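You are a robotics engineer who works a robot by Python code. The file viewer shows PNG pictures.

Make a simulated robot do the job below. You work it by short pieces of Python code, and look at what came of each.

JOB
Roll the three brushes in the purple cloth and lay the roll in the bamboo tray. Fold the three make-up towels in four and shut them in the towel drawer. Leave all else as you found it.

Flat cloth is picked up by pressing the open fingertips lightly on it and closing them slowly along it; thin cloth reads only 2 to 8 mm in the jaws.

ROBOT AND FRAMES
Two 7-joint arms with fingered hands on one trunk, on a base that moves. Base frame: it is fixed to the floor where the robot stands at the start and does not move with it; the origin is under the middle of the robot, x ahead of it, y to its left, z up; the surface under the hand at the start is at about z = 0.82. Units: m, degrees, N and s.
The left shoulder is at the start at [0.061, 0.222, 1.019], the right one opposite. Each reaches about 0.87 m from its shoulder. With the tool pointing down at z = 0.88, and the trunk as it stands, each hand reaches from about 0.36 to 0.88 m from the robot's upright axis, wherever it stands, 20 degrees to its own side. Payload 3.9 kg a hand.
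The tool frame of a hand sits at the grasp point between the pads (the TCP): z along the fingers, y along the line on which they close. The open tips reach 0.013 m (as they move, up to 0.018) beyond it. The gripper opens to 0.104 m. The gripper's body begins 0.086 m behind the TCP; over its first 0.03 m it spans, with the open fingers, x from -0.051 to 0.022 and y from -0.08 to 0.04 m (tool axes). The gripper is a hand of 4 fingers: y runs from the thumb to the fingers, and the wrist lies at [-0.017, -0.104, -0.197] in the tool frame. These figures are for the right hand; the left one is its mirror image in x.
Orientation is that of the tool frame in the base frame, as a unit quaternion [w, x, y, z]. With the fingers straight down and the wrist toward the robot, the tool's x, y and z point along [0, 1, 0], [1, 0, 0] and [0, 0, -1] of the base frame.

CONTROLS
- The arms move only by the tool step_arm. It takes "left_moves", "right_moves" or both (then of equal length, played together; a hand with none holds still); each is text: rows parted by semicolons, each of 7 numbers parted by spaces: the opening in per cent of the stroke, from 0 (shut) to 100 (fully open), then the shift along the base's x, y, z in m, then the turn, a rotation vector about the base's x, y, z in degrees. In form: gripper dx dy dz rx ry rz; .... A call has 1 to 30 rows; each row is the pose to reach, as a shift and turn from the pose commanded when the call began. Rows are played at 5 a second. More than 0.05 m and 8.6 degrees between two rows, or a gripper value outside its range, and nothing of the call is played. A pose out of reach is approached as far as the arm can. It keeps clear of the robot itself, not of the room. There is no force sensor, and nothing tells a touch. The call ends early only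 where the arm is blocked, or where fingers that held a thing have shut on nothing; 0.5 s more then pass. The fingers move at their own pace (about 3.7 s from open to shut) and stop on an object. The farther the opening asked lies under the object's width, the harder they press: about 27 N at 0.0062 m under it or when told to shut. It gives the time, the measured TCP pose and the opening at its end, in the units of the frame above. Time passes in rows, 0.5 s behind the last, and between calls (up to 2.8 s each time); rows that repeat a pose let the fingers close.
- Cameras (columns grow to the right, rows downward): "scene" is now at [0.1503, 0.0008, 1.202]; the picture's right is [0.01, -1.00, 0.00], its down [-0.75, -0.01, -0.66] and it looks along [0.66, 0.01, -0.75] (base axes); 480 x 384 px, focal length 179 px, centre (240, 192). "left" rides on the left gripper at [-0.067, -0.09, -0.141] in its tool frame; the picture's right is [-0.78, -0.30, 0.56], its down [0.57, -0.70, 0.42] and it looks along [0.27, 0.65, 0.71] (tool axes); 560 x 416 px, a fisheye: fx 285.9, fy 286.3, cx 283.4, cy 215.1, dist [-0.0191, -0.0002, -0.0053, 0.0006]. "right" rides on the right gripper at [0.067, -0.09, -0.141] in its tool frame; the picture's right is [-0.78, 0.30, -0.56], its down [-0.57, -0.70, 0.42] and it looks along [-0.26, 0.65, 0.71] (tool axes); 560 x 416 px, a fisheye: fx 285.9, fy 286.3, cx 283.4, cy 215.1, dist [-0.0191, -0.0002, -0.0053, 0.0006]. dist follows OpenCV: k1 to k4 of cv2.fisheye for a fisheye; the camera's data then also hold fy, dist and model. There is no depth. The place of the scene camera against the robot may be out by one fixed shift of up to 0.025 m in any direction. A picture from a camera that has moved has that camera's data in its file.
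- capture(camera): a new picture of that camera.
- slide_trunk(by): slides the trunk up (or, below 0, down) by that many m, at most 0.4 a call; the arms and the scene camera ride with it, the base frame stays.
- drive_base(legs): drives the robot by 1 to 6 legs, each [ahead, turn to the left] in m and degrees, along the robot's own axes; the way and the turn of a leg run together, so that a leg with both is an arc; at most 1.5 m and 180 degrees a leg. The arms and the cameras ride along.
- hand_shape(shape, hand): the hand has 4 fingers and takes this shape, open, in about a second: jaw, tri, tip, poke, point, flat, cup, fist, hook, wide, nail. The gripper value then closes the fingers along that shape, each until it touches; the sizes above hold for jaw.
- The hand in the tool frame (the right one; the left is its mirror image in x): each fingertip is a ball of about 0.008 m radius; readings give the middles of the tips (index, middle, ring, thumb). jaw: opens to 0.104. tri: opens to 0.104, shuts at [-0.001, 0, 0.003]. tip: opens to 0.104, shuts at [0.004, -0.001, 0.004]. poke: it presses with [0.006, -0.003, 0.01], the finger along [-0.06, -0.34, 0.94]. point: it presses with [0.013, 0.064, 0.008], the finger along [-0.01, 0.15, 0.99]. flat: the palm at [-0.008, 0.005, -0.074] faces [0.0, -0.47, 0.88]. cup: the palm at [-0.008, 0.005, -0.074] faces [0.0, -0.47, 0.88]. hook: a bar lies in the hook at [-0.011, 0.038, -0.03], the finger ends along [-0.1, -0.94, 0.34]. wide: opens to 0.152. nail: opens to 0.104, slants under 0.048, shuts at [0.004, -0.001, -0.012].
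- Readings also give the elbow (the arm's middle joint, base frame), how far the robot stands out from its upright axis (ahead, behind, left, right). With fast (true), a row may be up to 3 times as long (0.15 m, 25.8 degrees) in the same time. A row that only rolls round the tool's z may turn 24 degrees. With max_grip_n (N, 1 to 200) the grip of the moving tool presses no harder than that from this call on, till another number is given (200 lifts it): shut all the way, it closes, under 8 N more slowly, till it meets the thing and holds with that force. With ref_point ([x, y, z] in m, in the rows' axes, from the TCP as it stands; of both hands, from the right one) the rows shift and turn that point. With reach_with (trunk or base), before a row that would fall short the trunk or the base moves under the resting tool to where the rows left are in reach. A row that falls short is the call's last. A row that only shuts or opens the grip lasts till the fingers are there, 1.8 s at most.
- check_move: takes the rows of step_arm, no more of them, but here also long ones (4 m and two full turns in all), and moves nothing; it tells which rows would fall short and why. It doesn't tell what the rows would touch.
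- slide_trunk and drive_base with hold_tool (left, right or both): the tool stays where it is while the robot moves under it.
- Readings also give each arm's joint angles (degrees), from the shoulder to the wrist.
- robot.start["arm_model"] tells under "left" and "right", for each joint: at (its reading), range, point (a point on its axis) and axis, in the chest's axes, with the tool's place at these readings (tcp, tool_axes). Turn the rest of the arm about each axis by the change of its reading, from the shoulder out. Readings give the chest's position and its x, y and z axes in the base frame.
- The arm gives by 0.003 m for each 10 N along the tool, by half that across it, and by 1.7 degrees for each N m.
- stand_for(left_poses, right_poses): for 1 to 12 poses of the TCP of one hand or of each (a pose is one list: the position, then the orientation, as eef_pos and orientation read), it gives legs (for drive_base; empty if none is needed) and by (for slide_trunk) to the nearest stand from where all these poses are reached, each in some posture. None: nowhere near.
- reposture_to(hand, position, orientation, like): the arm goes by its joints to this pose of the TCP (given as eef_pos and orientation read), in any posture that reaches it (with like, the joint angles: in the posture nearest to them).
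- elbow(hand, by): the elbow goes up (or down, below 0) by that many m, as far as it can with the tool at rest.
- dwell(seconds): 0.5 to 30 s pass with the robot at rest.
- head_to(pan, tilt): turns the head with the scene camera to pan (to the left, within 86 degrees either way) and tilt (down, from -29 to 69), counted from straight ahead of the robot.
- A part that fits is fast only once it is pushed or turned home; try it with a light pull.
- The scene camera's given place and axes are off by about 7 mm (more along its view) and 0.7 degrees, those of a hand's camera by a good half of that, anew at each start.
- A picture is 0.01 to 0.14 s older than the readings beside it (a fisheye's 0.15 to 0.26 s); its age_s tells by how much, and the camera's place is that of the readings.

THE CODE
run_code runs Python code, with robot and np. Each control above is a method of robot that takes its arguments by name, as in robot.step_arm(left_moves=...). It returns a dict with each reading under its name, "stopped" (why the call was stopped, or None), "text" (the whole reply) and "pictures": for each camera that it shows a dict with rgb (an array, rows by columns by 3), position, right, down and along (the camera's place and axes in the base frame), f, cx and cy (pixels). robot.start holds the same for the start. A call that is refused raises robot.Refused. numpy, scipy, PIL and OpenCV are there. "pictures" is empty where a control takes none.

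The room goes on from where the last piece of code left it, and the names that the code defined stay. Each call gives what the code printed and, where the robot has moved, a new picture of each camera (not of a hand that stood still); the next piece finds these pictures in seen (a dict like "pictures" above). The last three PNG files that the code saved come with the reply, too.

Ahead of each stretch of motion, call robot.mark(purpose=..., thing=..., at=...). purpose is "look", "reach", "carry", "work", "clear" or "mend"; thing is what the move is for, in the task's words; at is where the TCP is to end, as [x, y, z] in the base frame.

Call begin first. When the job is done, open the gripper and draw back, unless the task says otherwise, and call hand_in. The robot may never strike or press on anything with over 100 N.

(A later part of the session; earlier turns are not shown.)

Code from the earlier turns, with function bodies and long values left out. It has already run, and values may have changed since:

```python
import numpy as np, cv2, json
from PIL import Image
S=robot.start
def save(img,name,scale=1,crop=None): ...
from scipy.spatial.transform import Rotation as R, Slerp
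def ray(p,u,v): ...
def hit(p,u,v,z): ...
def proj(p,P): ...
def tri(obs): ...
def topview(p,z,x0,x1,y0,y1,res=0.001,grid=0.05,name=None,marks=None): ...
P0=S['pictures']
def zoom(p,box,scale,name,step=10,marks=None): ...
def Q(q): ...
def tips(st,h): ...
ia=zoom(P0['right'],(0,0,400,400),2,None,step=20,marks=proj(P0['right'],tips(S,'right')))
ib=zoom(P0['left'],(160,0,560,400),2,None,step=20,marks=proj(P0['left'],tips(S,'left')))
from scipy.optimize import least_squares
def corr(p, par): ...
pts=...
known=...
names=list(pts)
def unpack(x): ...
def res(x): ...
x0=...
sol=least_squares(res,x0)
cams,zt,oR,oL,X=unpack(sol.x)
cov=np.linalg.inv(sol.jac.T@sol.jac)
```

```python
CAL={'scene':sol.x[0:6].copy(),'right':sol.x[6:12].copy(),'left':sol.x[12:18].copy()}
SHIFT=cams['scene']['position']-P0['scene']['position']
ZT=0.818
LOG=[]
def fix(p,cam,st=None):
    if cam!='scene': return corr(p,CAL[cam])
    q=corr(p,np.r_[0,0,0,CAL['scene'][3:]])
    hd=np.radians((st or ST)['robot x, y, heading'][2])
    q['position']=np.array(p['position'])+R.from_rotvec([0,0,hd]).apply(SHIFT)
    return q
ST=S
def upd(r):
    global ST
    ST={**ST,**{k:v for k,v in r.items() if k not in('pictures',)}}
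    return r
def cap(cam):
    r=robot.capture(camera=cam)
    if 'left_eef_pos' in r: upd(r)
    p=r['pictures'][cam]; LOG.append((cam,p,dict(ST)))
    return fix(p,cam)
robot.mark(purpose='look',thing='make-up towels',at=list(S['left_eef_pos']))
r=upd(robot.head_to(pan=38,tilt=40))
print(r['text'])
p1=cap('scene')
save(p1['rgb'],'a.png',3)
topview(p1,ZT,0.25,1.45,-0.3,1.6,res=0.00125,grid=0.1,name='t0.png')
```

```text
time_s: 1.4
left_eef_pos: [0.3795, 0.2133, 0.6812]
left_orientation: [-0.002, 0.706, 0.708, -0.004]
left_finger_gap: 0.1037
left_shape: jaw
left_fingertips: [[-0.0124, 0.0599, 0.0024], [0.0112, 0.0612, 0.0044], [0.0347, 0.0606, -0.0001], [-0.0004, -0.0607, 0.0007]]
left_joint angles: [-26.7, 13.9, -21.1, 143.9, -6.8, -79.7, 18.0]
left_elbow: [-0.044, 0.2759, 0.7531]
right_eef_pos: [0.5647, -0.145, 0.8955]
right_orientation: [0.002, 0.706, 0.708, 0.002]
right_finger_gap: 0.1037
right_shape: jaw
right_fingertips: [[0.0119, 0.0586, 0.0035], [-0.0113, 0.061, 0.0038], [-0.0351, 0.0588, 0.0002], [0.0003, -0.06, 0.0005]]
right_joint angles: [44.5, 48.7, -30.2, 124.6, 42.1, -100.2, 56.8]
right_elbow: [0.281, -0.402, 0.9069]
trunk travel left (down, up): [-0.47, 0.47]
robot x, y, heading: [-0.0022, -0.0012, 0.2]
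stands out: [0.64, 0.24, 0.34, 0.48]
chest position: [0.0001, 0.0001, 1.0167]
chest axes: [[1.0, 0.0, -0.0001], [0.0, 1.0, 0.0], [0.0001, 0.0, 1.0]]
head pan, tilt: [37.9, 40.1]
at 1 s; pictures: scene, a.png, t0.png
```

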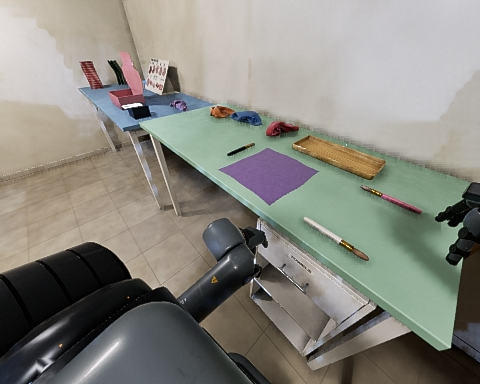

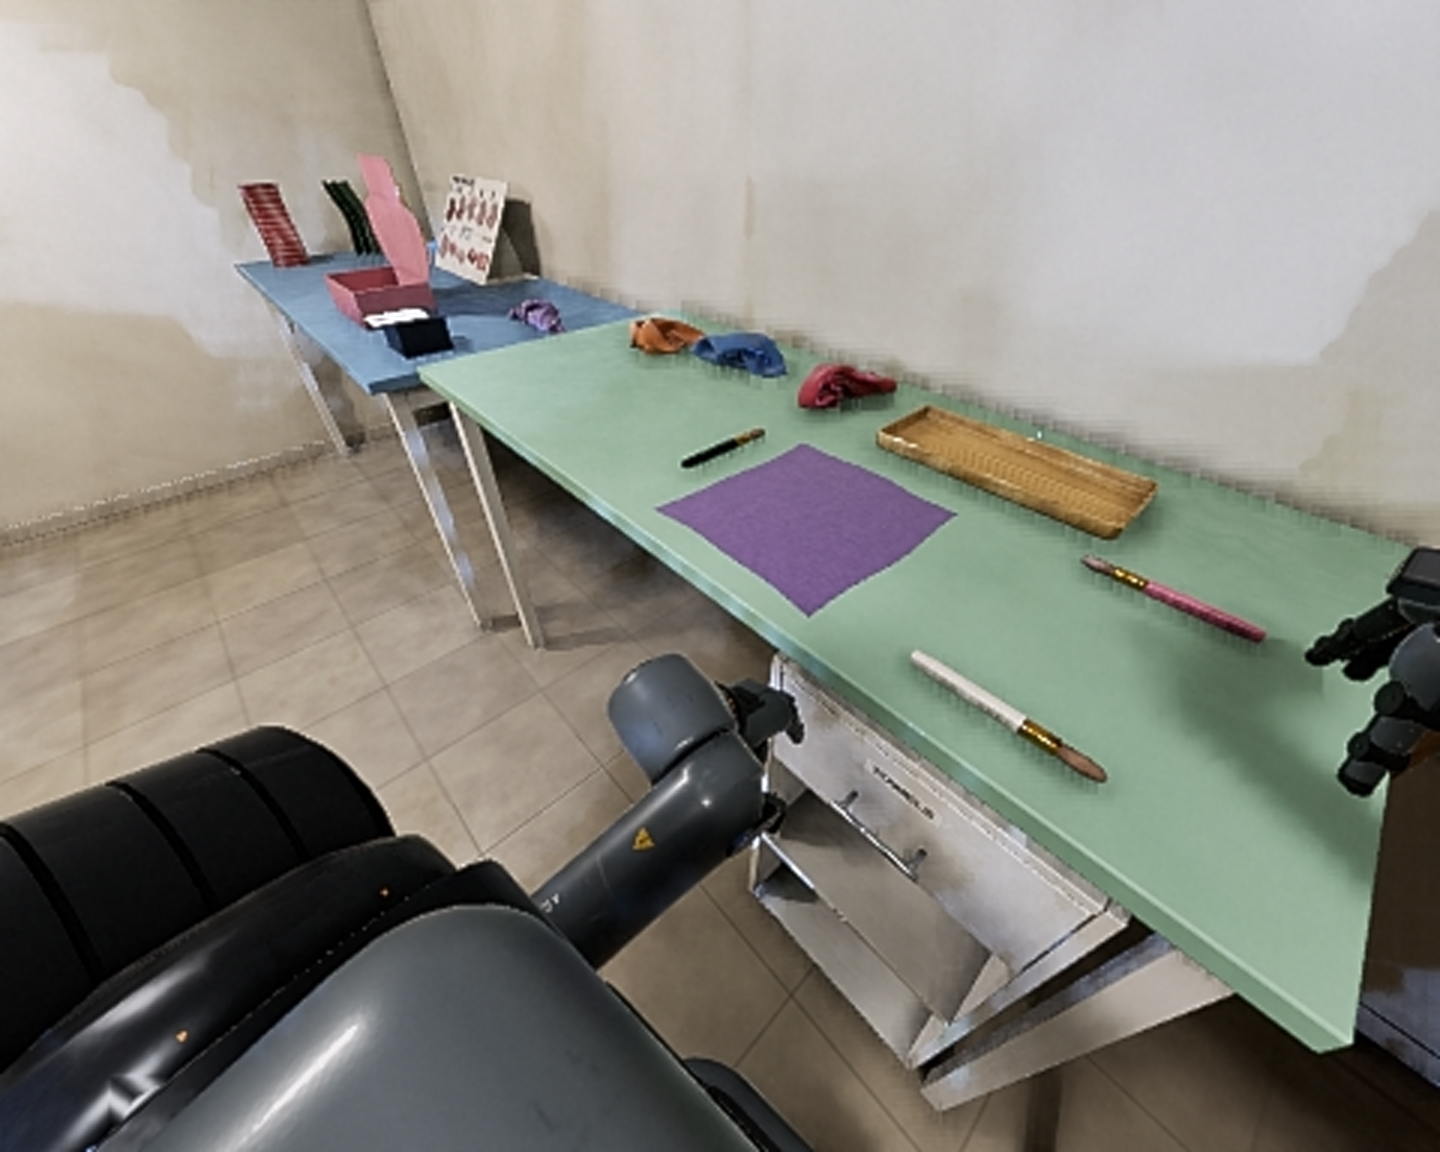

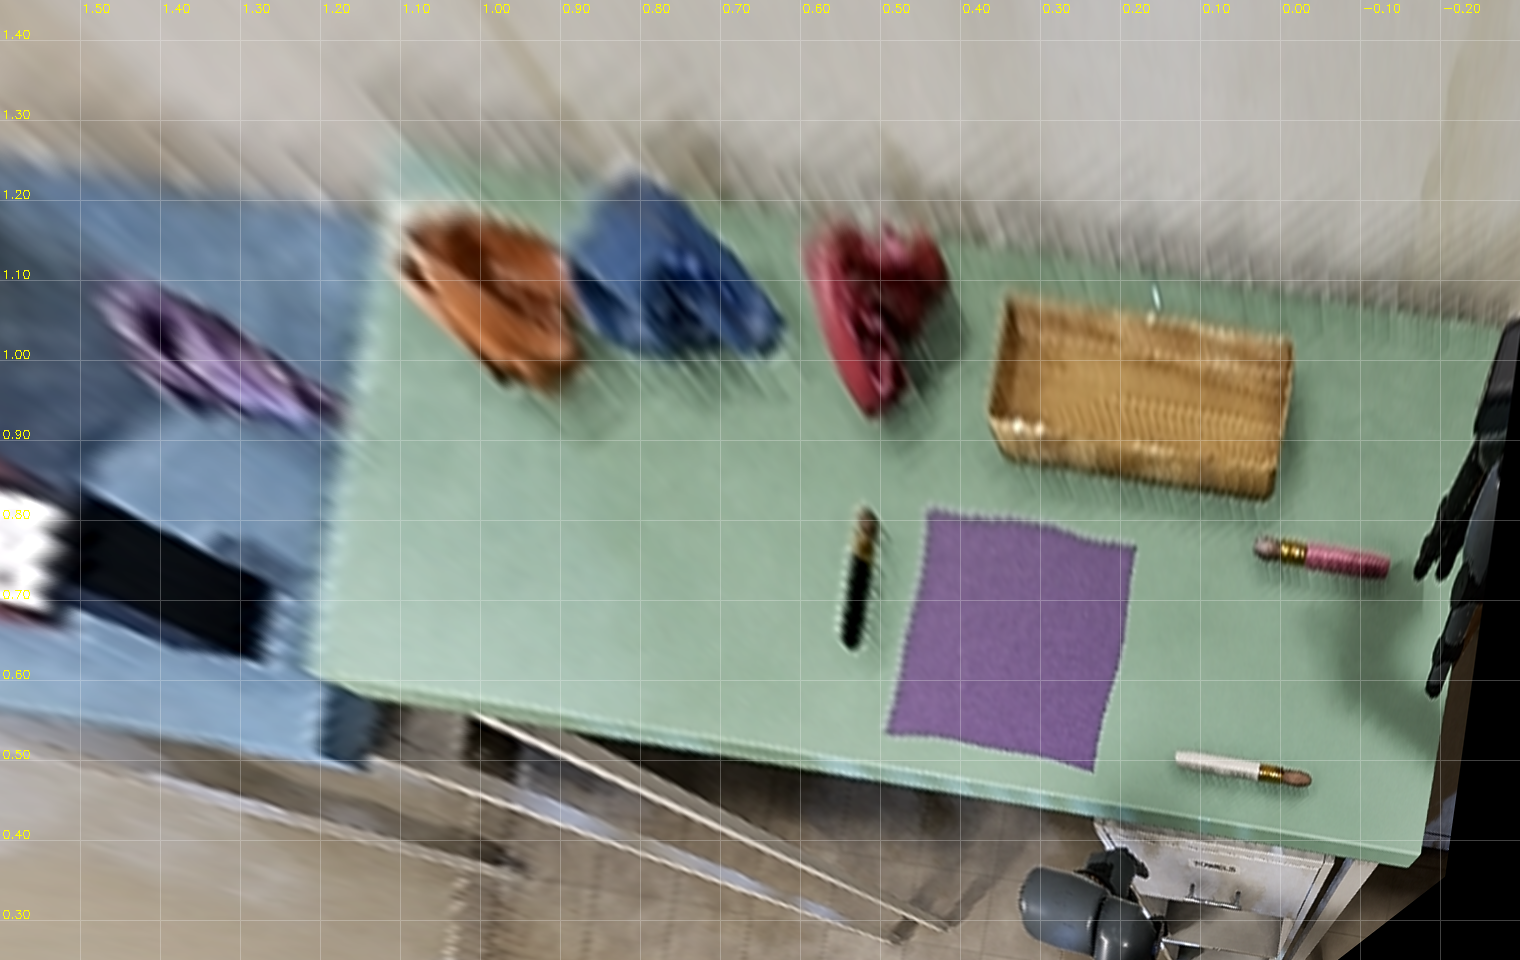

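```python
import time
p0=fix(P0['scene'],'scene',S)
E=[hit(p0,*uv,ZT) for uv in [(1,169.5),(170,194.5),(300,213.5)]]
print(E, np.degrees(np.arctan2(E[0][0]-E[2][0],E[0][1]-E[2][1])))
print([hit(p1,u/3,v/3,ZT) for u,v in [(419,368),(1352,1040),(810,617),(656,510),(805,444),(957,514),(683,465),(765,431)]])
AM=S['arm_model']
def fk(h,q,full=False):
    m=AM[h]; Rm=np.eye(3); t=np.zeros(3); ax=[];pt=[]
    for i in range(7):
        a=np.array(m['axis'][i]);a/=np.linalg.norm(a); p=np.array(m['point'][i])
        ax.append(Rm@a); pt.append(Rm@p+t)
        Ri=R.from_rotvec(a*np.radians(q[i]-m['at'][i])).as_matrix()
        t=t+Rm@(p-Ri@p); Rm=Rm@Ri
    T=np.array(m['tool_axes']).T
    P=Rm@np.array(m['tcp'])+t
    return (P,Rm@T,np.array(ax),np.array(pt)) if full else (P,Rm@T)
def ik(h,P,Rm,q0=None,it=80):
    m=AM[h]; lo,hi=np.array(m['range']).T; lo=lo+2; hi=hi-2
    q=np.clip(np.array(q0 if q0 is not None else [20,35,-25,100,20,-70,30],float),lo,hi); mid=(lo+hi)/2
    for k in range(it):
        p,Rr,ax,pt=fk(h,q,True)
        e=np.r_[P-p,0.2*R.from_matrix(Rm@Rr.T).as_rotvec()]
        J=np.vstack([np.cross(ax,p-pt).T,0.2*ax.T])
        W=np.ones(7)
        for _ in range(2):
            Jw=J*W; Ji=Jw.T@np.linalg.inv(Jw@Jw.T+1e-4*np.eye(6))
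            dq=Ji@e
            if k<it-15: dq=dq+W*((np.eye(7)-Ji@Jw)@(-0.15*((q-mid)/(hi-lo)*2)**3))
            dq=np.degrees(dq); bad=((q+dq>hi)&(dq>0)|(q+dq<lo)&(dq<0))&((q>=hi-1e-6)|(q<=lo+1e-6))
            if not bad.any(): break
            W[bad]=0
        s=np.abs(dq).max(); q=np.clip(q+dq*min(1,15/max(s,1e-9)),lo,hi)
    p,Rr,ax,pt=fk(h,q,True)
    return q,np.linalg.norm(P-p),np.degrees(np.linalg.norm(R.from_matrix(Rm@Rr.T).as_rotvec())),pt[3]
DOWN=R.from_matrix(np.array([[0,1,0],[1,0,0],[0,0,-1.]]).T)
for cz in (1.017,1.12,1.2,1.3):
    for y in (-0.12,-0.3):
        out=[]
        for x in (0.33,0.38,0.45,0.6,0.75,0.82,0.86):
            q,ep,er,el=ik('right',np.array([x,y,0.835-cz]),DOWN.as_matrix())
            out.append('%.2f:%s q4=%d q6=%d elz=%.2f'%(x,'ok' if ep<0.002 and er<1 else 'NO',q[3],q[5],el[2]+cz))
        print(cz,y,' | '.join(out))
```

```text
[array([0.5328, 0.7235, 0.818 ]), array([0.4425, 0.1899, 0.818 ]), array([ 0.3859, -0.1486,  0.818 ])] 9.55869553773427
[array([0.6092, 1.1995, 0.818 ]), array([ 0.3846, -0.1757,  0.818 ]), array([0.4855, 0.231 , 0.818 ]), array([0.5312, 0.4866, 0.818 ]), array([0.81  , 0.4312, 0.818 ]), array([0.7652, 0.1778, 0.818 ]), array([0.6417, 0.536 , 0.818 ]), array([0.8085, 0.5051, 0.818 ])]
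1.017 -0.12 0.33:NO q4=142 q6=-99 elz=0.77 | 0.38:NO q4=142 q6=-105 elz=0.75 | 0.45:NO q4=142 q6=-113 elz=0.79 | 0.60:ok q4=117 q6=-81 elz=0.97 | 0.75:ok q4=75 q6=-73 elz=0.96 | 0.82:ok q4=38 q6=-63 elz=0.99 | 0.86:NO q4=14 q6=-49 elz=1.02
1.017 -0.3 0.33:NO q4=142 q6=-113 elz=0.76 | 0.38:NO q4=142 q6=-113 elz=0.76 | 0.45:ok q4=142 q6=-112 elz=0.75 | 0.60:ok q4=117 q6=-67 elz=0.98 | 0.75:ok q4=75 q6=-68 elz=0.96 | 0.82:ok q4=36 q6=-61 elz=0.99 | 0.86:NO q4=12 q6=-49 elz=1.03
1.12 -0.12 0.33:NO q4=142 q6=-75 elz=0.92 | 0.38:ok q4=142 q6=-91 elz=0.84 | 0.45:ok q4=137 q6=-94 elz=0.88 | 0.60:ok q4=111 q6=-79 elz=0.96 | 0.75:ok q4=69 q6=-65 elz=1.00 | 0.82:ok q4=28 q6=-49 elz=1.07 | 0.86:NO q4=10 q6=-40 elz=1.07
1.12 -0.3 0.33:NO q4=142 q6=-108 elz=0.85 | 0.38:NO q4=142 q6=-100 elz=0.85 | 0.45:ok q4=139 q6=-64 elz=1.01 | 0.60:ok q4=112 q6=-63 elz=1.01 | 0.75:ok q4=69 q6=-60 elz=1.00 | 0.82:ok q4=24 q6=-47 elz=1.07 | 0.86:NO q4=10 q6=-40 elz=1.08
1.2 -0.12 0.33:ok q4=141 q6=-77 elz=0.96 | 0.38:ok q4=136 q6=-80 elz=0.94 | 0.45:ok q4=128 q6=-81 elz=0.95 | 0.60:ok q4=102 q6=-72 elz=0.99 | 0.75:ok q4=59 q6=-56 elz=1.05 | 0.82:NO q4=10 q6=-34 elz=1.12 | 0.86:NO q4=9 q6=-32 elz=1.11
1.2 -0.3 0.33:ok q4=142 q6=-38 elz=1.23 | 0.38:ok q4=140 q6=-56 elz=1.05 | 0.45:ok q4=131 q6=-57 elz=1.05 | 0.60:ok q4=104 q6=-58 elz=1.03 | 0.75:ok q4=60 q6=-52 elz=1.05 | 0.82:NO q4=10 q6=-34 elz=1.12 | 0.86:NO q4=10 q6=-32 elz=1.11
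1.3 -0.12 0.33:ok q4=125 q6=-63 elz=1.07 | 0.38:ok q4=121 q6=-64 elz=1.05 | 0.45:ok q4=113 q6=-65 elz=1.04 | 0.60:ok q4=87 q6=-59 elz=1.06 | 0.75:ok q4=35 q6=-38 elz=1.14 | 0.82:NO q4=15 q6=-22 elz=1.17 | 0.86:NO q4=26 q6=-12 elz=1.20
1.3 -0.3 0.33:ok q4=127 q6=-38 elz=1.17 | 0.38:ok q4=123 q6=-42 elz=1.15 | 0.45:ok q4=115 q6=-46 elz=1.11 | 0.60:ok q4=89 q6=-48 elz=1.09 | 0.75:ok q4=36 q6=-35 elz=1.14 | 0.82:NO q4=15 q6=-22 elz=1.17 | 0.86:NO q4=26 q6=-11 elz=1.19
at 1 s; pictures: none, as the robot has not moved
```

```python
TH=-9.55; O=np.array([0.383,-0.175,0]); RT=R.from_euler('z',TH,degrees=True)
def W(u,v,h=0.0): return O+RT.apply([u,v,0])+[0,0,ZT+h]
def T(P):
    a=RT.inv().apply(np.asarray(P,float)-O); return a-[0,0,ZT]
def ori(yaw=0,pitch=0,roll=0):
    # table-frame: yaw about z; pitch>0: fingers point away (tool y side), roll about own forward axis (>0: fingers point left)
    return RT*R.from_euler('z',yaw,degrees=True)*R.from_euler('x',roll,degrees=True)*R.from_euler('y',-pitch,degrees=True)*DOWN
CMD={}
def sync(hs=('left','right')):
    for h in hs:
        g=CMD[h][2] if h in CMD else 100
        CMD[h]=(np.array(ST[h+'_eef_pos']),Q(ST[h+'_orientation']),g)
sync()
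def plan(h,wps,v=0.04,w=7.0,blend=0.04,start=None,n=None,ease=True):
    # wps: list of (pos,rot,grip[,v]); None keeps the value. rounded corners, eased ends
    cur=start or CMD[h]; K=[cur]; vs=[]
    for wp in wps:
        p,r,g=wp[:3]; l=K[-1]
        K.append((l[0] if p is None else np.array(p,float),l[1] if r is None else r,l[2] if g is None else g)); vs.append(wp[3] if len(wp)>3 else v)
    Ps=[];Rs=[];Gs=[];ts=[0]
    for a,b,vv in zip(K[:-1],K[1:],vs):
        d=max(np.linalg.norm(b[0]-a[0])/vv,np.degrees((b[1]*a[1].inv()).magnitude())/w,abs(b[2]-a[2])/12,0.3)
        ts.append(ts[-1]+d)
    ts=np.array(ts); Tt=ts[-1]
    sl=Slerp(ts,R.concatenate([k[1] for k in K])); PP=np.array([k[0] for k in K]); GG=np.array([k[2] for k in K],float)
    sm=1.6 if ease else 0.0   # smoothing window in rows
    N=n or int(np.ceil(Tt+sm)); out=[]
    for i in range(1,N+1):
        t=i/N*(Tt+sm); tt=np.clip(t-np.linspace(0,sm,7),0,Tt)
        p=np.array([np.interp(tt,ts,PP[:,j]).mean() for j in range(3)])
        out.append((p,sl(tt).mean(),float(np.interp(tt,ts,GG).mean())))
    return out
def rows(h,poses):
    p0,r0,_=CMD[h]
    return '; '.join('%.2f %.5f %.5f %.5f %.3f %.3f %.3f'%(np.clip(g,0,100),*(p-p0),*np.degrees((r*r0.inv()).as_rotvec())) for p,r,g in poses)
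def show(hs=('left','right')):
    for h in hs:
        P=np.array(ST[h+'_eef_pos']); c=CMD[h]
        print(h,'uvh',np.round(T(P),4),'err mm',np.round((T(P)-T(c[0]))*1000,1),'deg %.1f'%np.degrees((Q(ST[h+'_orientation'])*c[1].inv()).magnitude()),'gap',ST[h+'_finger_gap'],'q',ST[h+'_joint angles'],'elbow',np.round(T(ST[h+'_elbow']),3))
        print('    tips',ST[h+'_fingertips'],' tip h mm',np.round(T(tips(ST,h))[:,2]*1000,1))
    print('t',ST['time_s'],'chest',np.round(T(ST['chest position']),3),ST['chest position'][2])
def play(left=None,right=None,quiet=False,**kw):
    D={h:list(x) for h,x in (('left',left),('right',right)) if x}
    N=max(len(x) for x in D.values())
    for h in D: D[h]+= [D[h][-1]]*(N-len(D[h]))
    nch=int(np.ceil(N/30)); sz=int(np.ceil(N/nch))
    for i in range(0,N,sz):
        t0=time.time()
        r=upd(robot.step_arm(**{h+'_moves':rows(h,D[h][i:i+sz]) for h in D},**kw))
        for h in D: CMD[h]=D[h][i:i+sz][-1]
        head=r['text'].split('time_s')[0].strip()
        if head: print('>>',head)
        if r['stopped']:
            print('STOPPED',r['stopped']); show(D); return False
    if not quiet: show(D)
    return True
def check(left=None,right=None):
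    D={h:list(x) for h,x in (('left',left),('right',right)) if x}
    N=max(len(x) for x in D.values())
    for h in D: D[h]+= [D[h][-1]]*(N-len(D[h]))
    idx=np.unique(np.linspace(0,N-1,min(N,30)).round().astype(int))
    r=robot.check_move(**{h+'_moves':rows(h,[D[h][i] for i in idx]) for h in D})
    print('check:',r['text'][:900]); return r
def mark(purpose,thing,at): robot.mark(purpose=purpose,thing=thing,at=[float(x) for x in at])
L=plan('left',[([0.365,0.36,0.73],None,60)])
check(left=L)
print(T(S['chest position']))
```

```text
check: left hand would fall short: row 2, 3, 4, 5, 6 (row 2: the arm would meet the robot's body; short by 0.023 m and 0.0 degrees; another posture of the arm reaches the last pose; with reach_with the robot looks for a place from which the rows are in reach)
left fingertips at the last pose, as now bent (base frame): [[0.424, 0.348, 0.727], [0.425, 0.371, 0.726], [0.425, 0.395, 0.729], [0.305, 0.36, 0.729]]
[-0.4066  0.1091  0.1987]
at 1 s; pictures: scene
```

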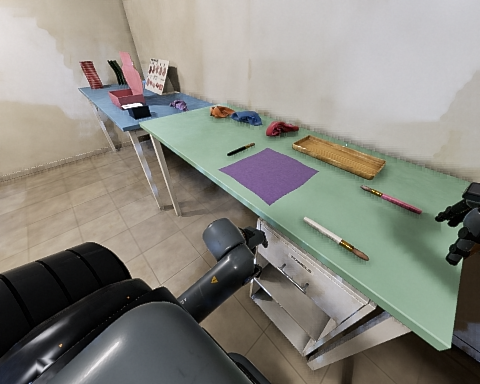

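```python
r0=CMD['left'][1]
for tgt,yaw,pit in [([0.365,0.36,0.68],0,0),([0.38,0.38,0.68],0,0),([0.35,0.36,0.70],22,0),([0.36,0.38,0.74],22,10),([0.39,0.40,0.72],0,10)]:
    print(tgt,yaw,pit,T(tgt))
    check(left=plan('left',[(tgt,R.from_euler('z',yaw,degrees=True)*R.from_euler('y',-pit,degrees=True)*r0,60)]))
```

```text
[0.365, 0.36, 0.68] 0 0 [-0.1065  0.5246 -0.138 ]
check: left hand would fall short: row 3, 4, 5, 6 (row 3: the arm would meet the robot's body; short by 0.029 m and 0.0 degrees; another posture of the arm reaches the last pose; with reach_with the robot looks for a place from which the rows are in reach)
left fingertips at the last pose, as now bent (base frame): [[0.424, 0.348, 0.677], [0.425, 0.371, 0.676], [0.425, 0.395, 0.679], [0.305, 0.36, 0.679]]
[0.38, 0.38, 0.68] 0 0 [-0.095   0.5468 -0.138 ]
check: every row is in reach
left fingertips at the last pose, as now bent (base frame): [[0.439, 0.368, 0.677], [0.44, 0.391, 0.676], [0.44, 0.415, 0.679], [0.32, 0.38, 0.679]]
[0.35, 0.36, 0.7] 22 0 [-0.1213  0.5221 -0.118 ]
check: left hand would fall short: row 2, 3, 4, 5, 6 (row 2: the arm would meet the robot's body; short by 0.014 m and 2.0 degrees; another posture of the arm reaches the last pose; with reach_with the robot looks for a place from which the rows are in reach)
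left fingertips at the last pose, as now bent (base frame): [[0.409, 0.371, 0.697], [0.401, 0.393, 0.696], [0.392, 0.415, 0.699], [0.294, 0.337, 0.699]]
[0.36, 0.38, 0.74] 22 10 [-0.1148  0.5435 -0.078 ]
check: left hand would fall short: row 2, 3, 4, 5, 6, 7 (row 2: the arm would meet the robot's body; short by 0.021 m and 3.0 degrees; another posture of the arm reaches the last pose; with reach_with the robot looks for a place from which the rows are in reach)
left fingertips at the last pose, as now bent (base frame): [[0.419, 0.391, 0.747], [0.411, 0.413, 0.746], [0.402, 0.435, 0.75], [0.305, 0.358, 0.729]]
[0.39, 0.4, 0.72] 0 10 [-0.0885  0.5682 -0.098 ]
check: left hand would fall short: row 2, 3, 4, 5, 6, 7 (row 2: the arm would meet the robot's body; short by 0.017 m and 1.0 degrees; another posture of the arm reaches the last pose; with reach_with the robot looks for a place from which the rows are in reach)
left fingertips at the last pose, as now bent (base frame): [[0.449, 0.388, 0.727], [0.45, 0.411, 0.726], [0.449, 0.435, 0.73], [0.331, 0.4, 0.709]]
at 1 s; pictures: scene
```

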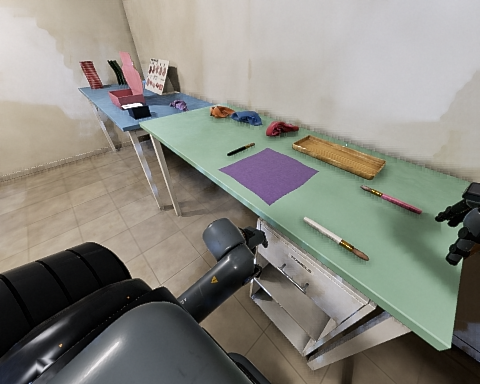

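```python
def basepose():
    c=T(ST['chest position']); ax=ST['chest axes'][0]
    return c[0],c[1],np.degrees(np.arctan2(ax[1],ax[0]))-TH
mark('reach','purple cloth and brushes',W(0.22,0.37,0.27))
r=upd(robot.drive_base(legs=[[0,16]])); print(r['stopped'],basepose(),ST['robot x, y, heading'],ST['chest axes'])
print(np.round(T(tips(ST,'left')),3))
assert T(tips(ST,'left'))[:,0].max()<-0.05
r=upd(robot.slide_trunk(by=0.20)); print(r['stopped'])
u,v,hd=basepose(); tu,tv=-0.34,0.52
a=np.degrees(np.arctan2(tv-v,tu-u)); d=np.hypot(tv-v,tu-u)
r=upd(robot.drive_base(legs=[[0,a-hd],[d,0],[0,-a]])); print(r['text'])
r=upd(robot.head_to(pan=0,tilt=50))
sync(); print(basepose()); show()
def tv(p,u0,u1,v0,v1,h=0.0,res=0.001,grid=0.05,name=None,marks=None):
    q=dict(p); q['position']=T(p['position'])
    for k in ('right','down','along'): q[k]=RT.inv().apply(p[k])
    return topview(q,h,u0,u1,v0,v1,res,grid,name,marks)
def H(p,x,y,h=0.0): return T(hit(p,x,y,ZT+h))
p2=cap('scene'); save(p2['rgb'],'a.png',3); tv(p2,-0.05,0.7,0,1.2,name='t0.png')
```

```text
None (np.float64(-0.4066439962180945), np.float64(0.1091470583193992), np.float64(25.422205172568752)) [0.0018, -0.0007, 15.9] [[0.9619, 0.2735, -0.0001], [-0.2735, 0.9619, 0.0], [0.0001, 0.0, 1.0]]
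[[-0.096  0.479 -0.139]
 [-0.105  0.501 -0.141]
 [-0.116  0.522 -0.137]
 [-0.21   0.438 -0.137]]
None
time_s: 14.5
left_eef_pos: [0.5463, 0.5382, 0.8818]
left_orientation: [-0.002, 0.768, 0.64, -0.004]
left_finger_gap: 0.1037
left_shape: jaw
left_fingertips: [[-0.0124, 0.0599, 0.0024], [0.0112, 0.0612, 0.0044], [0.0347, 0.0606, -0.0001], [-0.0004, -0.0607, 0.0007]]
left_joint angles: [-26.4, 13.9, -21.0, 144.0, -6.7, -80.0, 18.0]
left_elbow: [0.1419, 0.6769, 0.952]
right_eef_pos: [0.6621, 0.1529, 1.0954]
right_orientation: [0.002, 0.768, 0.64, 0.002]
right_finger_gap: 0.1037
right_shape: jaw
right_fingertips: [[0.0119, 0.0586, 0.0035], [-0.0113, 0.061, 0.0038], [-0.0354, 0.06, 0.0005], [0.0003, -0.06, 0.0005]]
right_joint angles: [44.5, 48.7, -30.2, 124.7, 42.1, -100.2, 56.9]
right_elbow: [0.337, -0.049, 1.107]
trunk travel left (down, up): [-0.669, 0.271]
robot x, y, heading: [0.1357, 0.3988, -10.6]
stands out: [0.64, 0.24, 0.34, 0.48]
chest position: [0.1339, 0.3979, 1.2165]
chest axes: [[0.9832, -0.1824, -0.0002], [0.1824, 0.9832, -0.0002], [0.0002, 0.0002, 1.0]]
head pan, tilt: [37.9, 40.1]
(np.float64(-0.3407454436594951), np.float64(0.5233201148678444), np.float64(-0.8778370860218505))
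left uvh [0.0424 0.7308 0.0639] err mm [0. 0. 0.] deg 0.0 gap 0.1037 q [-26.4, 13.9, -21.0, 144.0, -6.7, -80.0, 18.0] elbow [-0.379  0.8    0.134]
    tips [[-0.0124, 0.0599, 0.0024], [0.0112, 0.0612, 0.0044], [0.0347, 0.0606, -0.0001], [-0.0004, -0.0607, 0.0007]]  tip h mm [61.1 59.  63.4 63.7]
right uvh [0.2214 0.3689 0.2773] err mm [0. 0. 0.] deg 0.0 gap 0.1037 q [44.4, 48.8, -30.1, 124.7, 42.2, -100.1, 56.8] elbow [-0.066  0.117  0.289]
    tips [[0.0119, 0.0586, 0.0035], [-0.0113, 0.061, 0.0038], [-0.0354, 0.06, 0.0005], [0.0003, -0.06, 0.0005]]  tip h mm [274.1 273.8 277.1 276.5]
t 15.9 chest [-0.341  0.523  0.398] 1.2165
at 16 s; pictures: scene, right, left, a.png, t0.png
```

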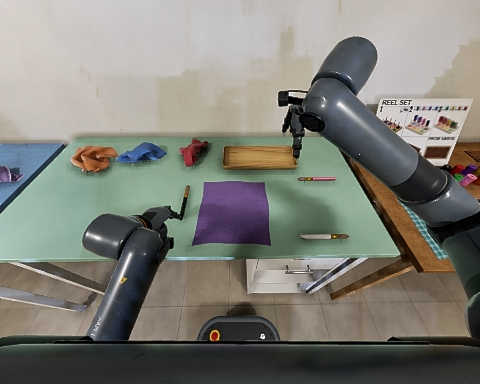

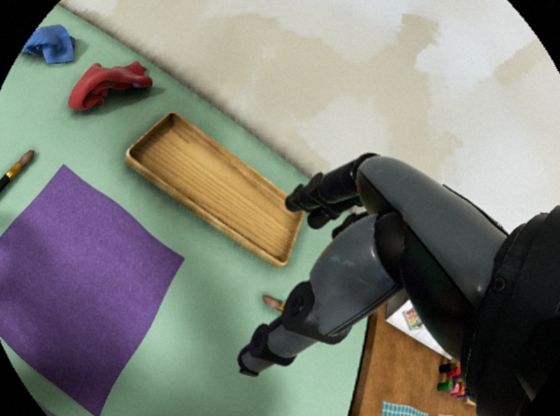

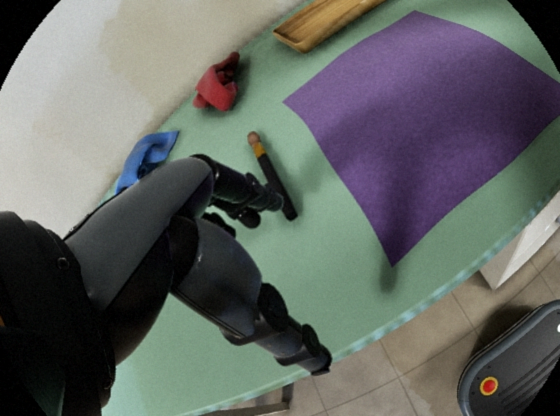

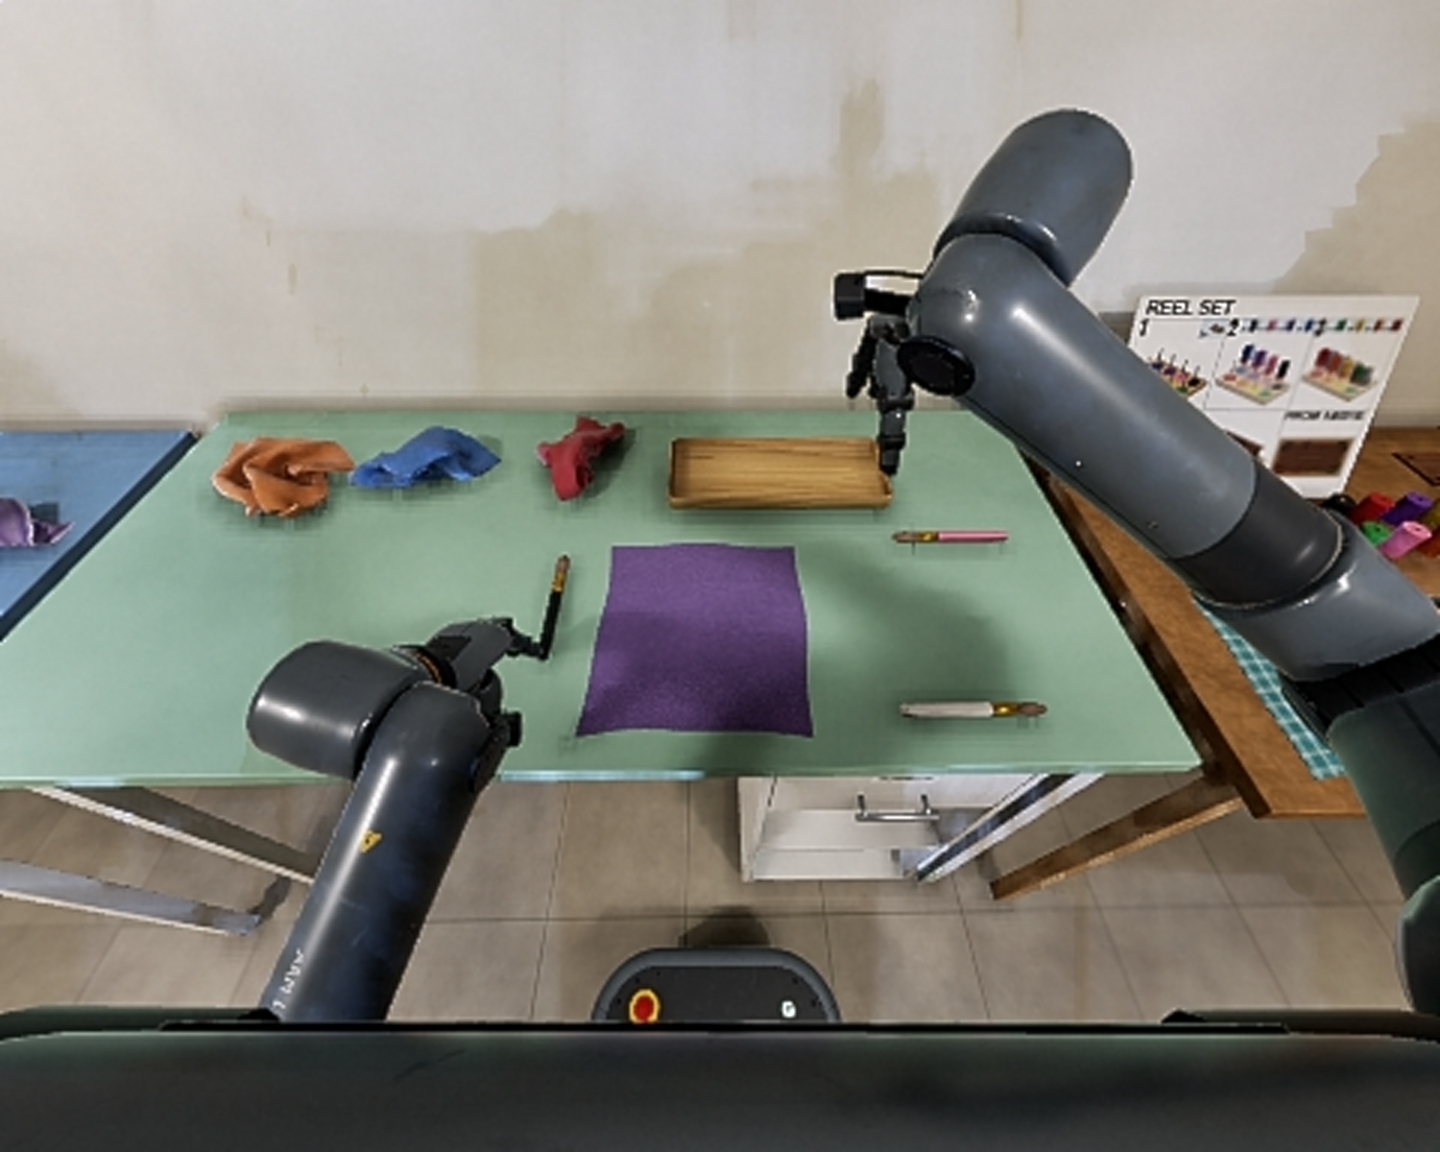

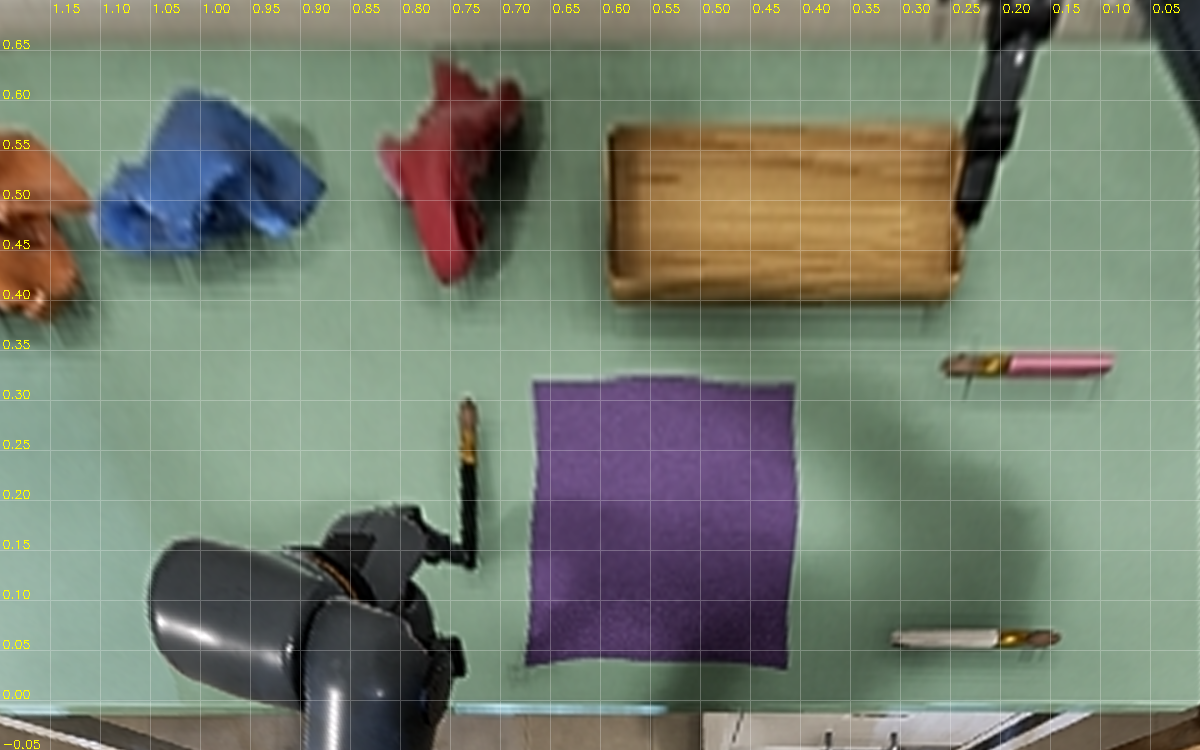

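```python
pl=cap('left'); pr=cap('right')
a=tv(pl,-0.02,0.45,0.35,0.85,res=0.0007); b=tv(pr,-0.02,0.45,0.35,0.85,res=0.0007)
Image.fromarray(np.hstack([a,b])).save('t0.png')
save(pl['rgb'],'a.png',2.5); save(pr['rgb'],'b.png',2.5)
for n,o in {'FL':[(p2,611/3,547/3),(pl,283,102),(pr,64,165)],'FR':[(p2,794/3,547/3),(pl,415,11),(pr,184,259)],'NL':[(p2,577/3,735/3),(pl,393,267)],'NR':[(p2,813/3,737/3),(pr,99,416)],'btip':[(p2,564/3,556/3),(pl,252,133),(pr,33,151)]}.items():
    X,e=tri(o); print(n,T(X),e,[H(*x) for x in o])
```

```text
FL [ 0.3219  0.6692 -0.0067] [array([-0.1, -0.2]), array([0.2, 0. ]), array([0. , 0.4])] [array([ 0.3148,  0.6667, -0.    ]), array([ 0.3108,  0.6692, -0.    ]), array([ 0.3194,  0.6661, -0.    ])]
FR [ 0.318   0.4045 -0.0053] [array([-0.4,  0. ]), array([ 0.5, -0.1]), array([0.6, 0.1])] [array([ 0.3132,  0.404 , -0.    ]), array([ 0.3093,  0.4117, -0.    ]), array([ 0.3151,  0.4058, -0.    ])]
NL [ 0.0353  0.674  -0.007 ] [array([-0.2,  0.6]), array([-0.8, -2.2])] [array([ 0.0342,  0.6719, -0.    ]), array([ 0.0307,  0.6741, -0.    ])]
NR [ 0.033   0.411  -0.0087] [array([-0.2, -0. ]), array([0.5, 0.4])] [array([ 0.0293,  0.4119, -0.    ]), array([ 0.0352,  0.4124, -0.    ])]
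btip [0.2977 0.7312 0.0015] [array([-0.1, -0.2]), array([-0.9,  0.1]), array([0.3, 1.3])] [array([ 0.2979,  0.731 , -0.    ]), array([ 0.2989,  0.7305, -0.    ]), array([ 0.2997,  0.7348, -0.    ])]
at 16 s; pictures: t0.png, a.png, b.png
```

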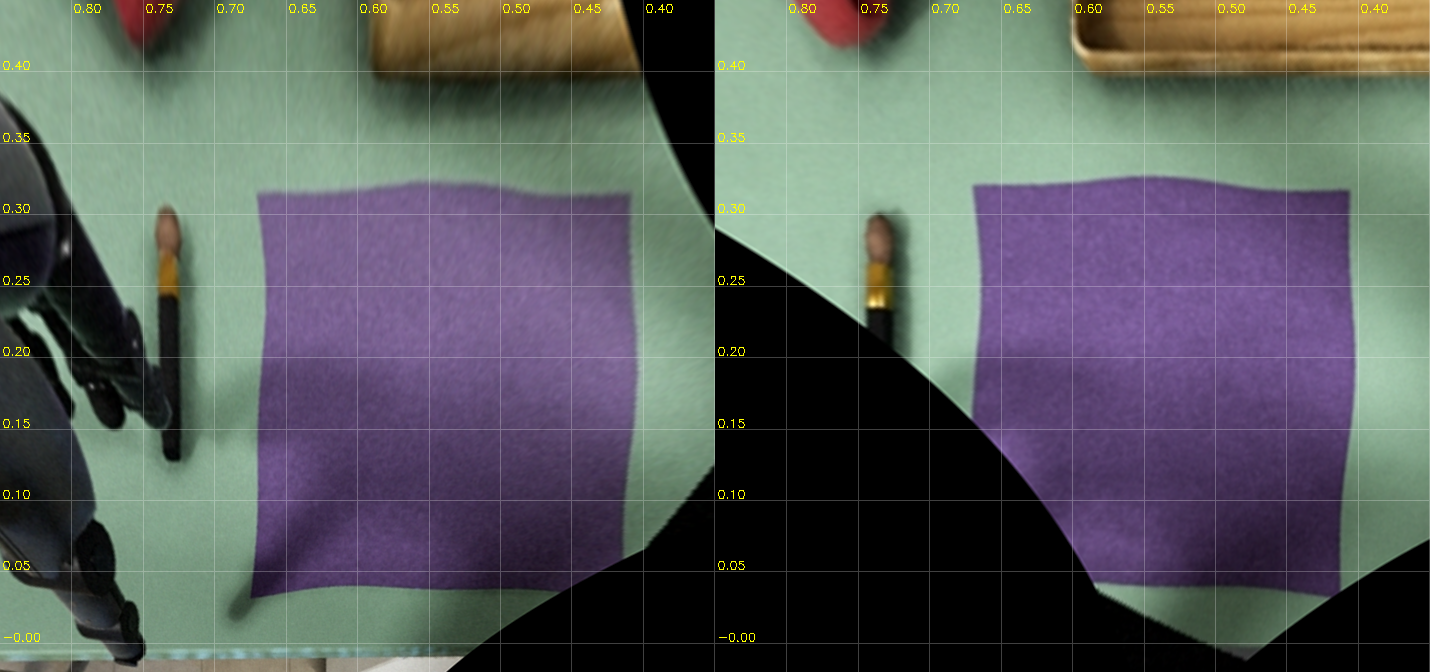

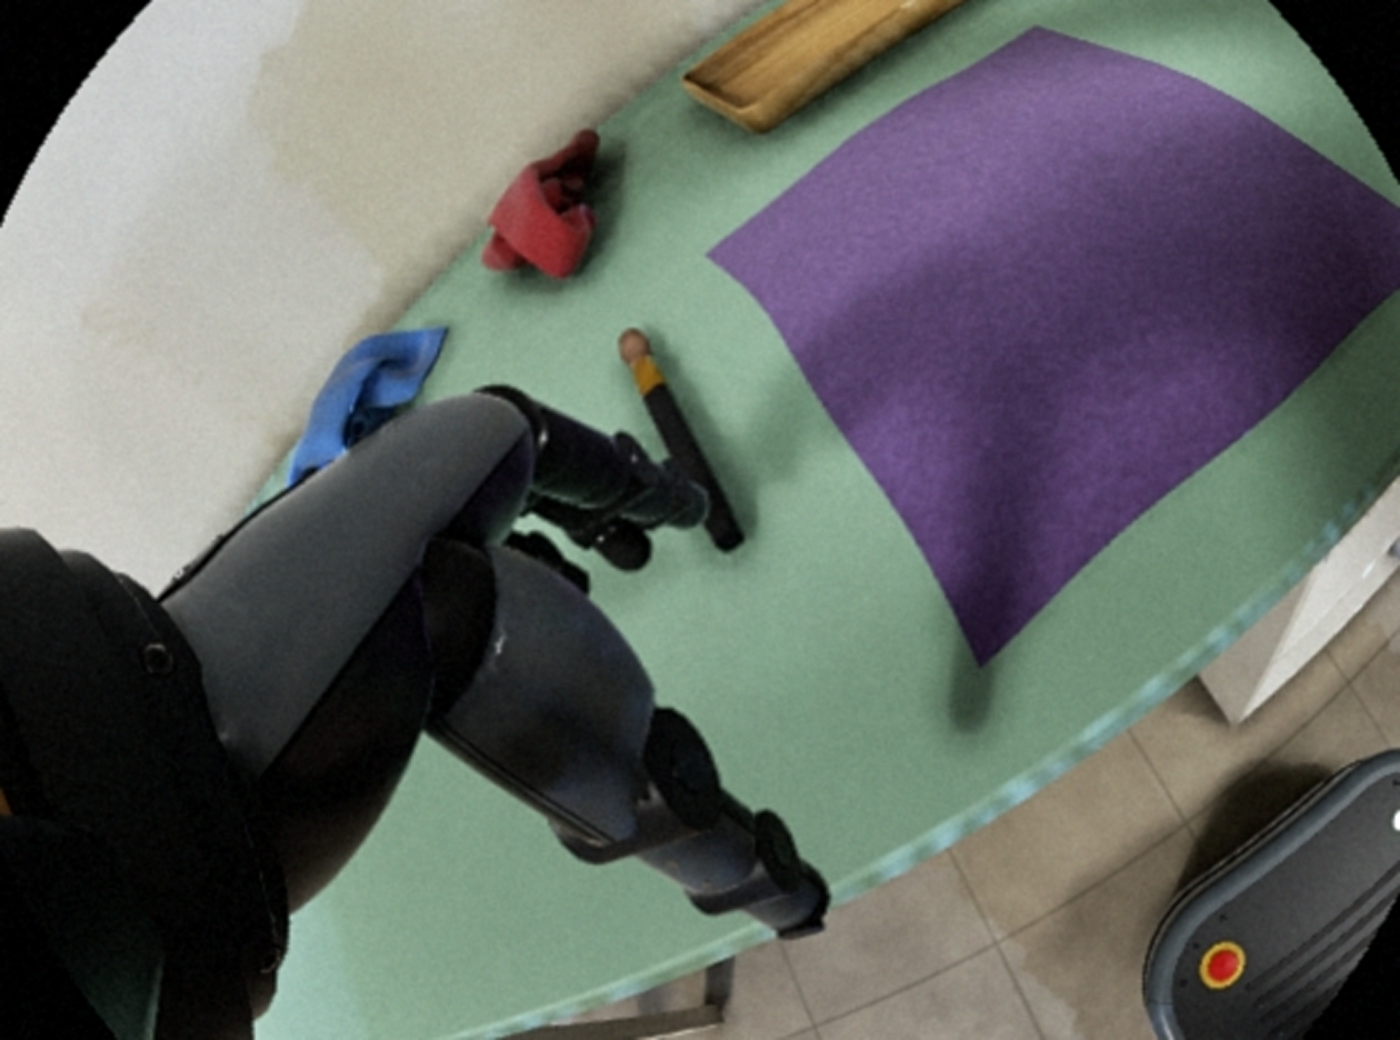

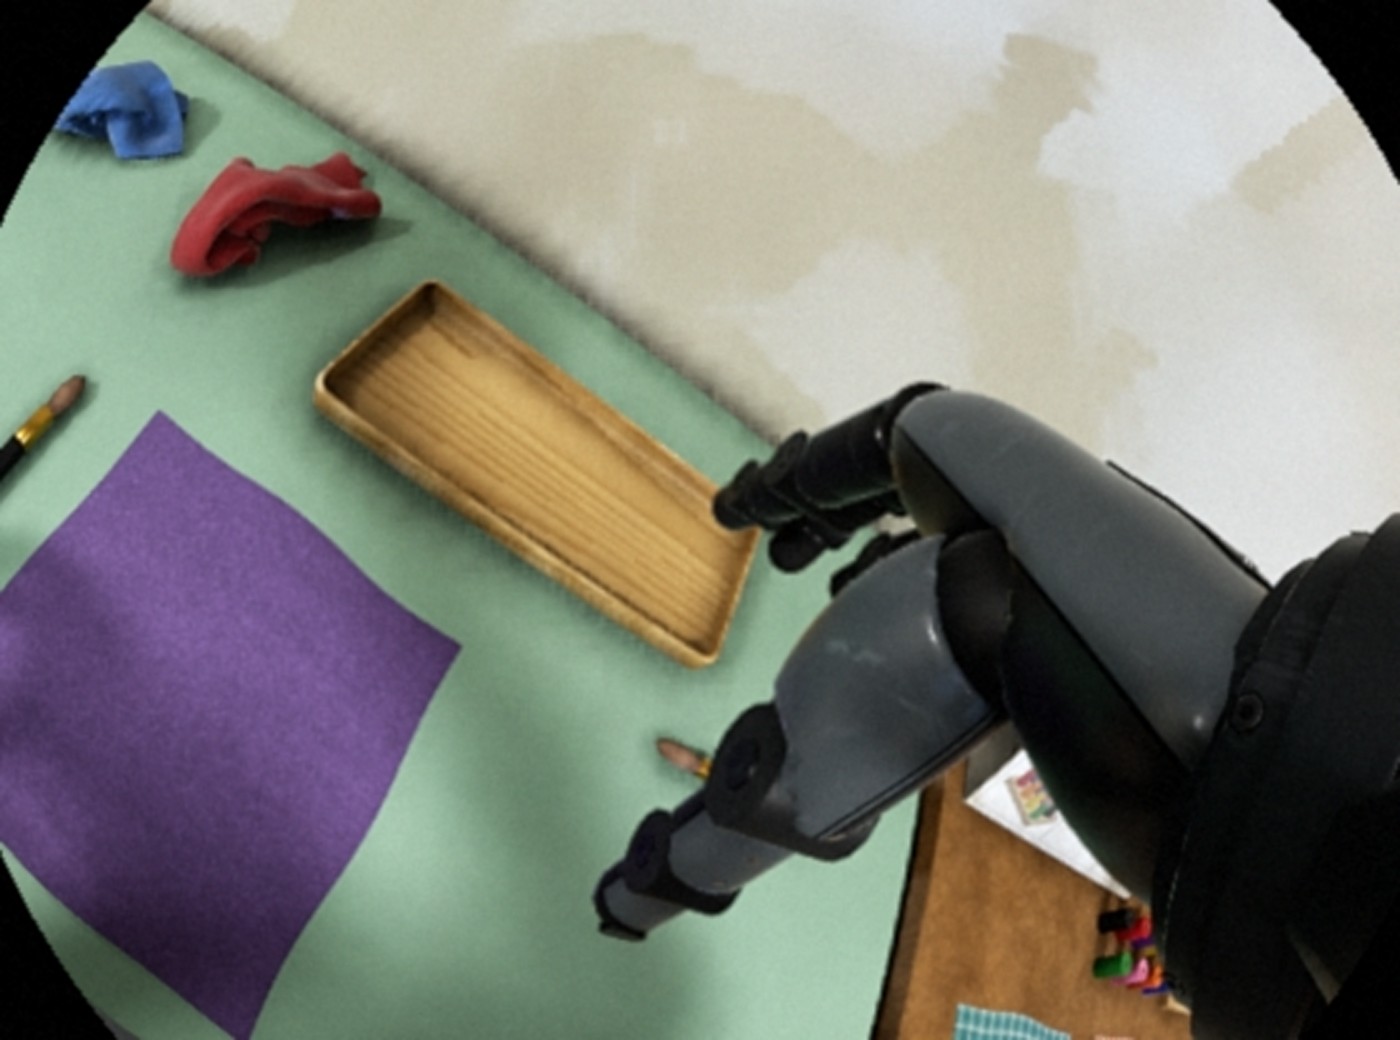

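```python
ZT=0.812
for n,o in {'white':[(901/3,710/3),(1046/3,709/3)],'pink':[(892/3,537/3),(1007/3,536/3)]}.items(): print(n,[H(p2,*x,0.008) for x in o])
print('black',H(pl,252,134,0.008),H(pl,292,217,0.008))
L=plan('left',[(W(0.13,0.76,0.085),ori(-20),70),(W(0.215,0.731,0.06),ori(-90),40)])
Rr=plan('right',[(W(0.060,0.226,0.06),ori(0),40)],n=len(L))
print(len(L)); r=check(left=L,right=Rr)
```

```text
white [array([0.0593, 0.308 , 0.008 ]), array([0.0589, 0.1414, 0.008 ])]
pink [array([0.3304, 0.2589, 0.008 ]), array([0.3314, 0.0891, 0.008 ])]
black [0.2934 0.7305 0.008 ] [0.1288 0.7294 0.008 ]
15
check: every row is in reach
left fingertips at the last pose, as now bent (base frame): [[0.695, 0.454, 0.869], [0.717, 0.449, 0.868], [0.741, 0.445, 0.872], [0.726, 0.569, 0.871]]
right fingertips at the last pose, as now bent (base frame): [[0.539, 0.04, 0.869], [0.537, 0.017, 0.868], [0.532, -0.006, 0.872], [0.42, 0.049, 0.871]]
at 16 s; pictures: scene
```

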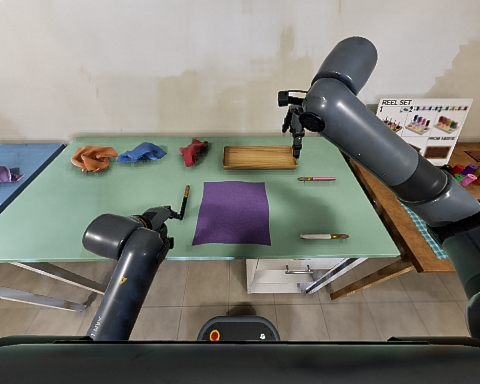

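```python
mark('reach','white and black brushes',W(0.060,0.226,0.06))
t0=time.time(); play(left=L,right=Rr); print(time.time()-t0)
pl2=cap('left'); pr2=cap('right')
a=tv(pl2,0.08,0.38,0.58,0.88,h=0.008,res=0.0005); b=tv(pr2,-0.05,0.25,0.1,0.4,h=0.008,res=0.0005)
Image.fromarray(np.hstack([a,b])).save('t0.png')
save(np.hstack([pl2['rgb'],pr2['rgb']]),'a.png',1.6)
```

```text
left uvh [0.2151 0.7304 0.0598] err mm [ 0.1 -0.6 -0.2] deg 0.2 gap 0.0424 q [24.7, 32.4, -10.1, 92.8, 72.3, -94.8, -63.0] elbow [-0.113  0.882  0.196]
    tips [[-0.0085, 0.0279, 0.004], [0.0114, 0.0288, 0.0044], [0.0316, 0.0287, 0.0007], [0.0, -0.0302, 0.002]]  tip h mm [55.7 55.4 59.1 57.9]
right uvh [0.0601 0.2265 0.0605] err mm [0.1 0.5 0.5] deg 0.5 gap 0.0412 q [-26.6, 62.8, -12.6, 140.4, 17.6, -58.5, 49.4] elbow [-0.354  0.05   0.277]
    tips [[0.0092, 0.0292, 0.0039], [-0.0107, 0.0291, 0.0044], [-0.0319, 0.0288, 0.0003], [0.0012, -0.0289, 0.0036]]  tip h mm [56.7 56.2 60.3 56.8]
t 19.4 chest [-0.341  0.523  0.405] 1.2166
1.6989927291870117
at 19 s; pictures: scene, right, left, t0.png, a.png
```

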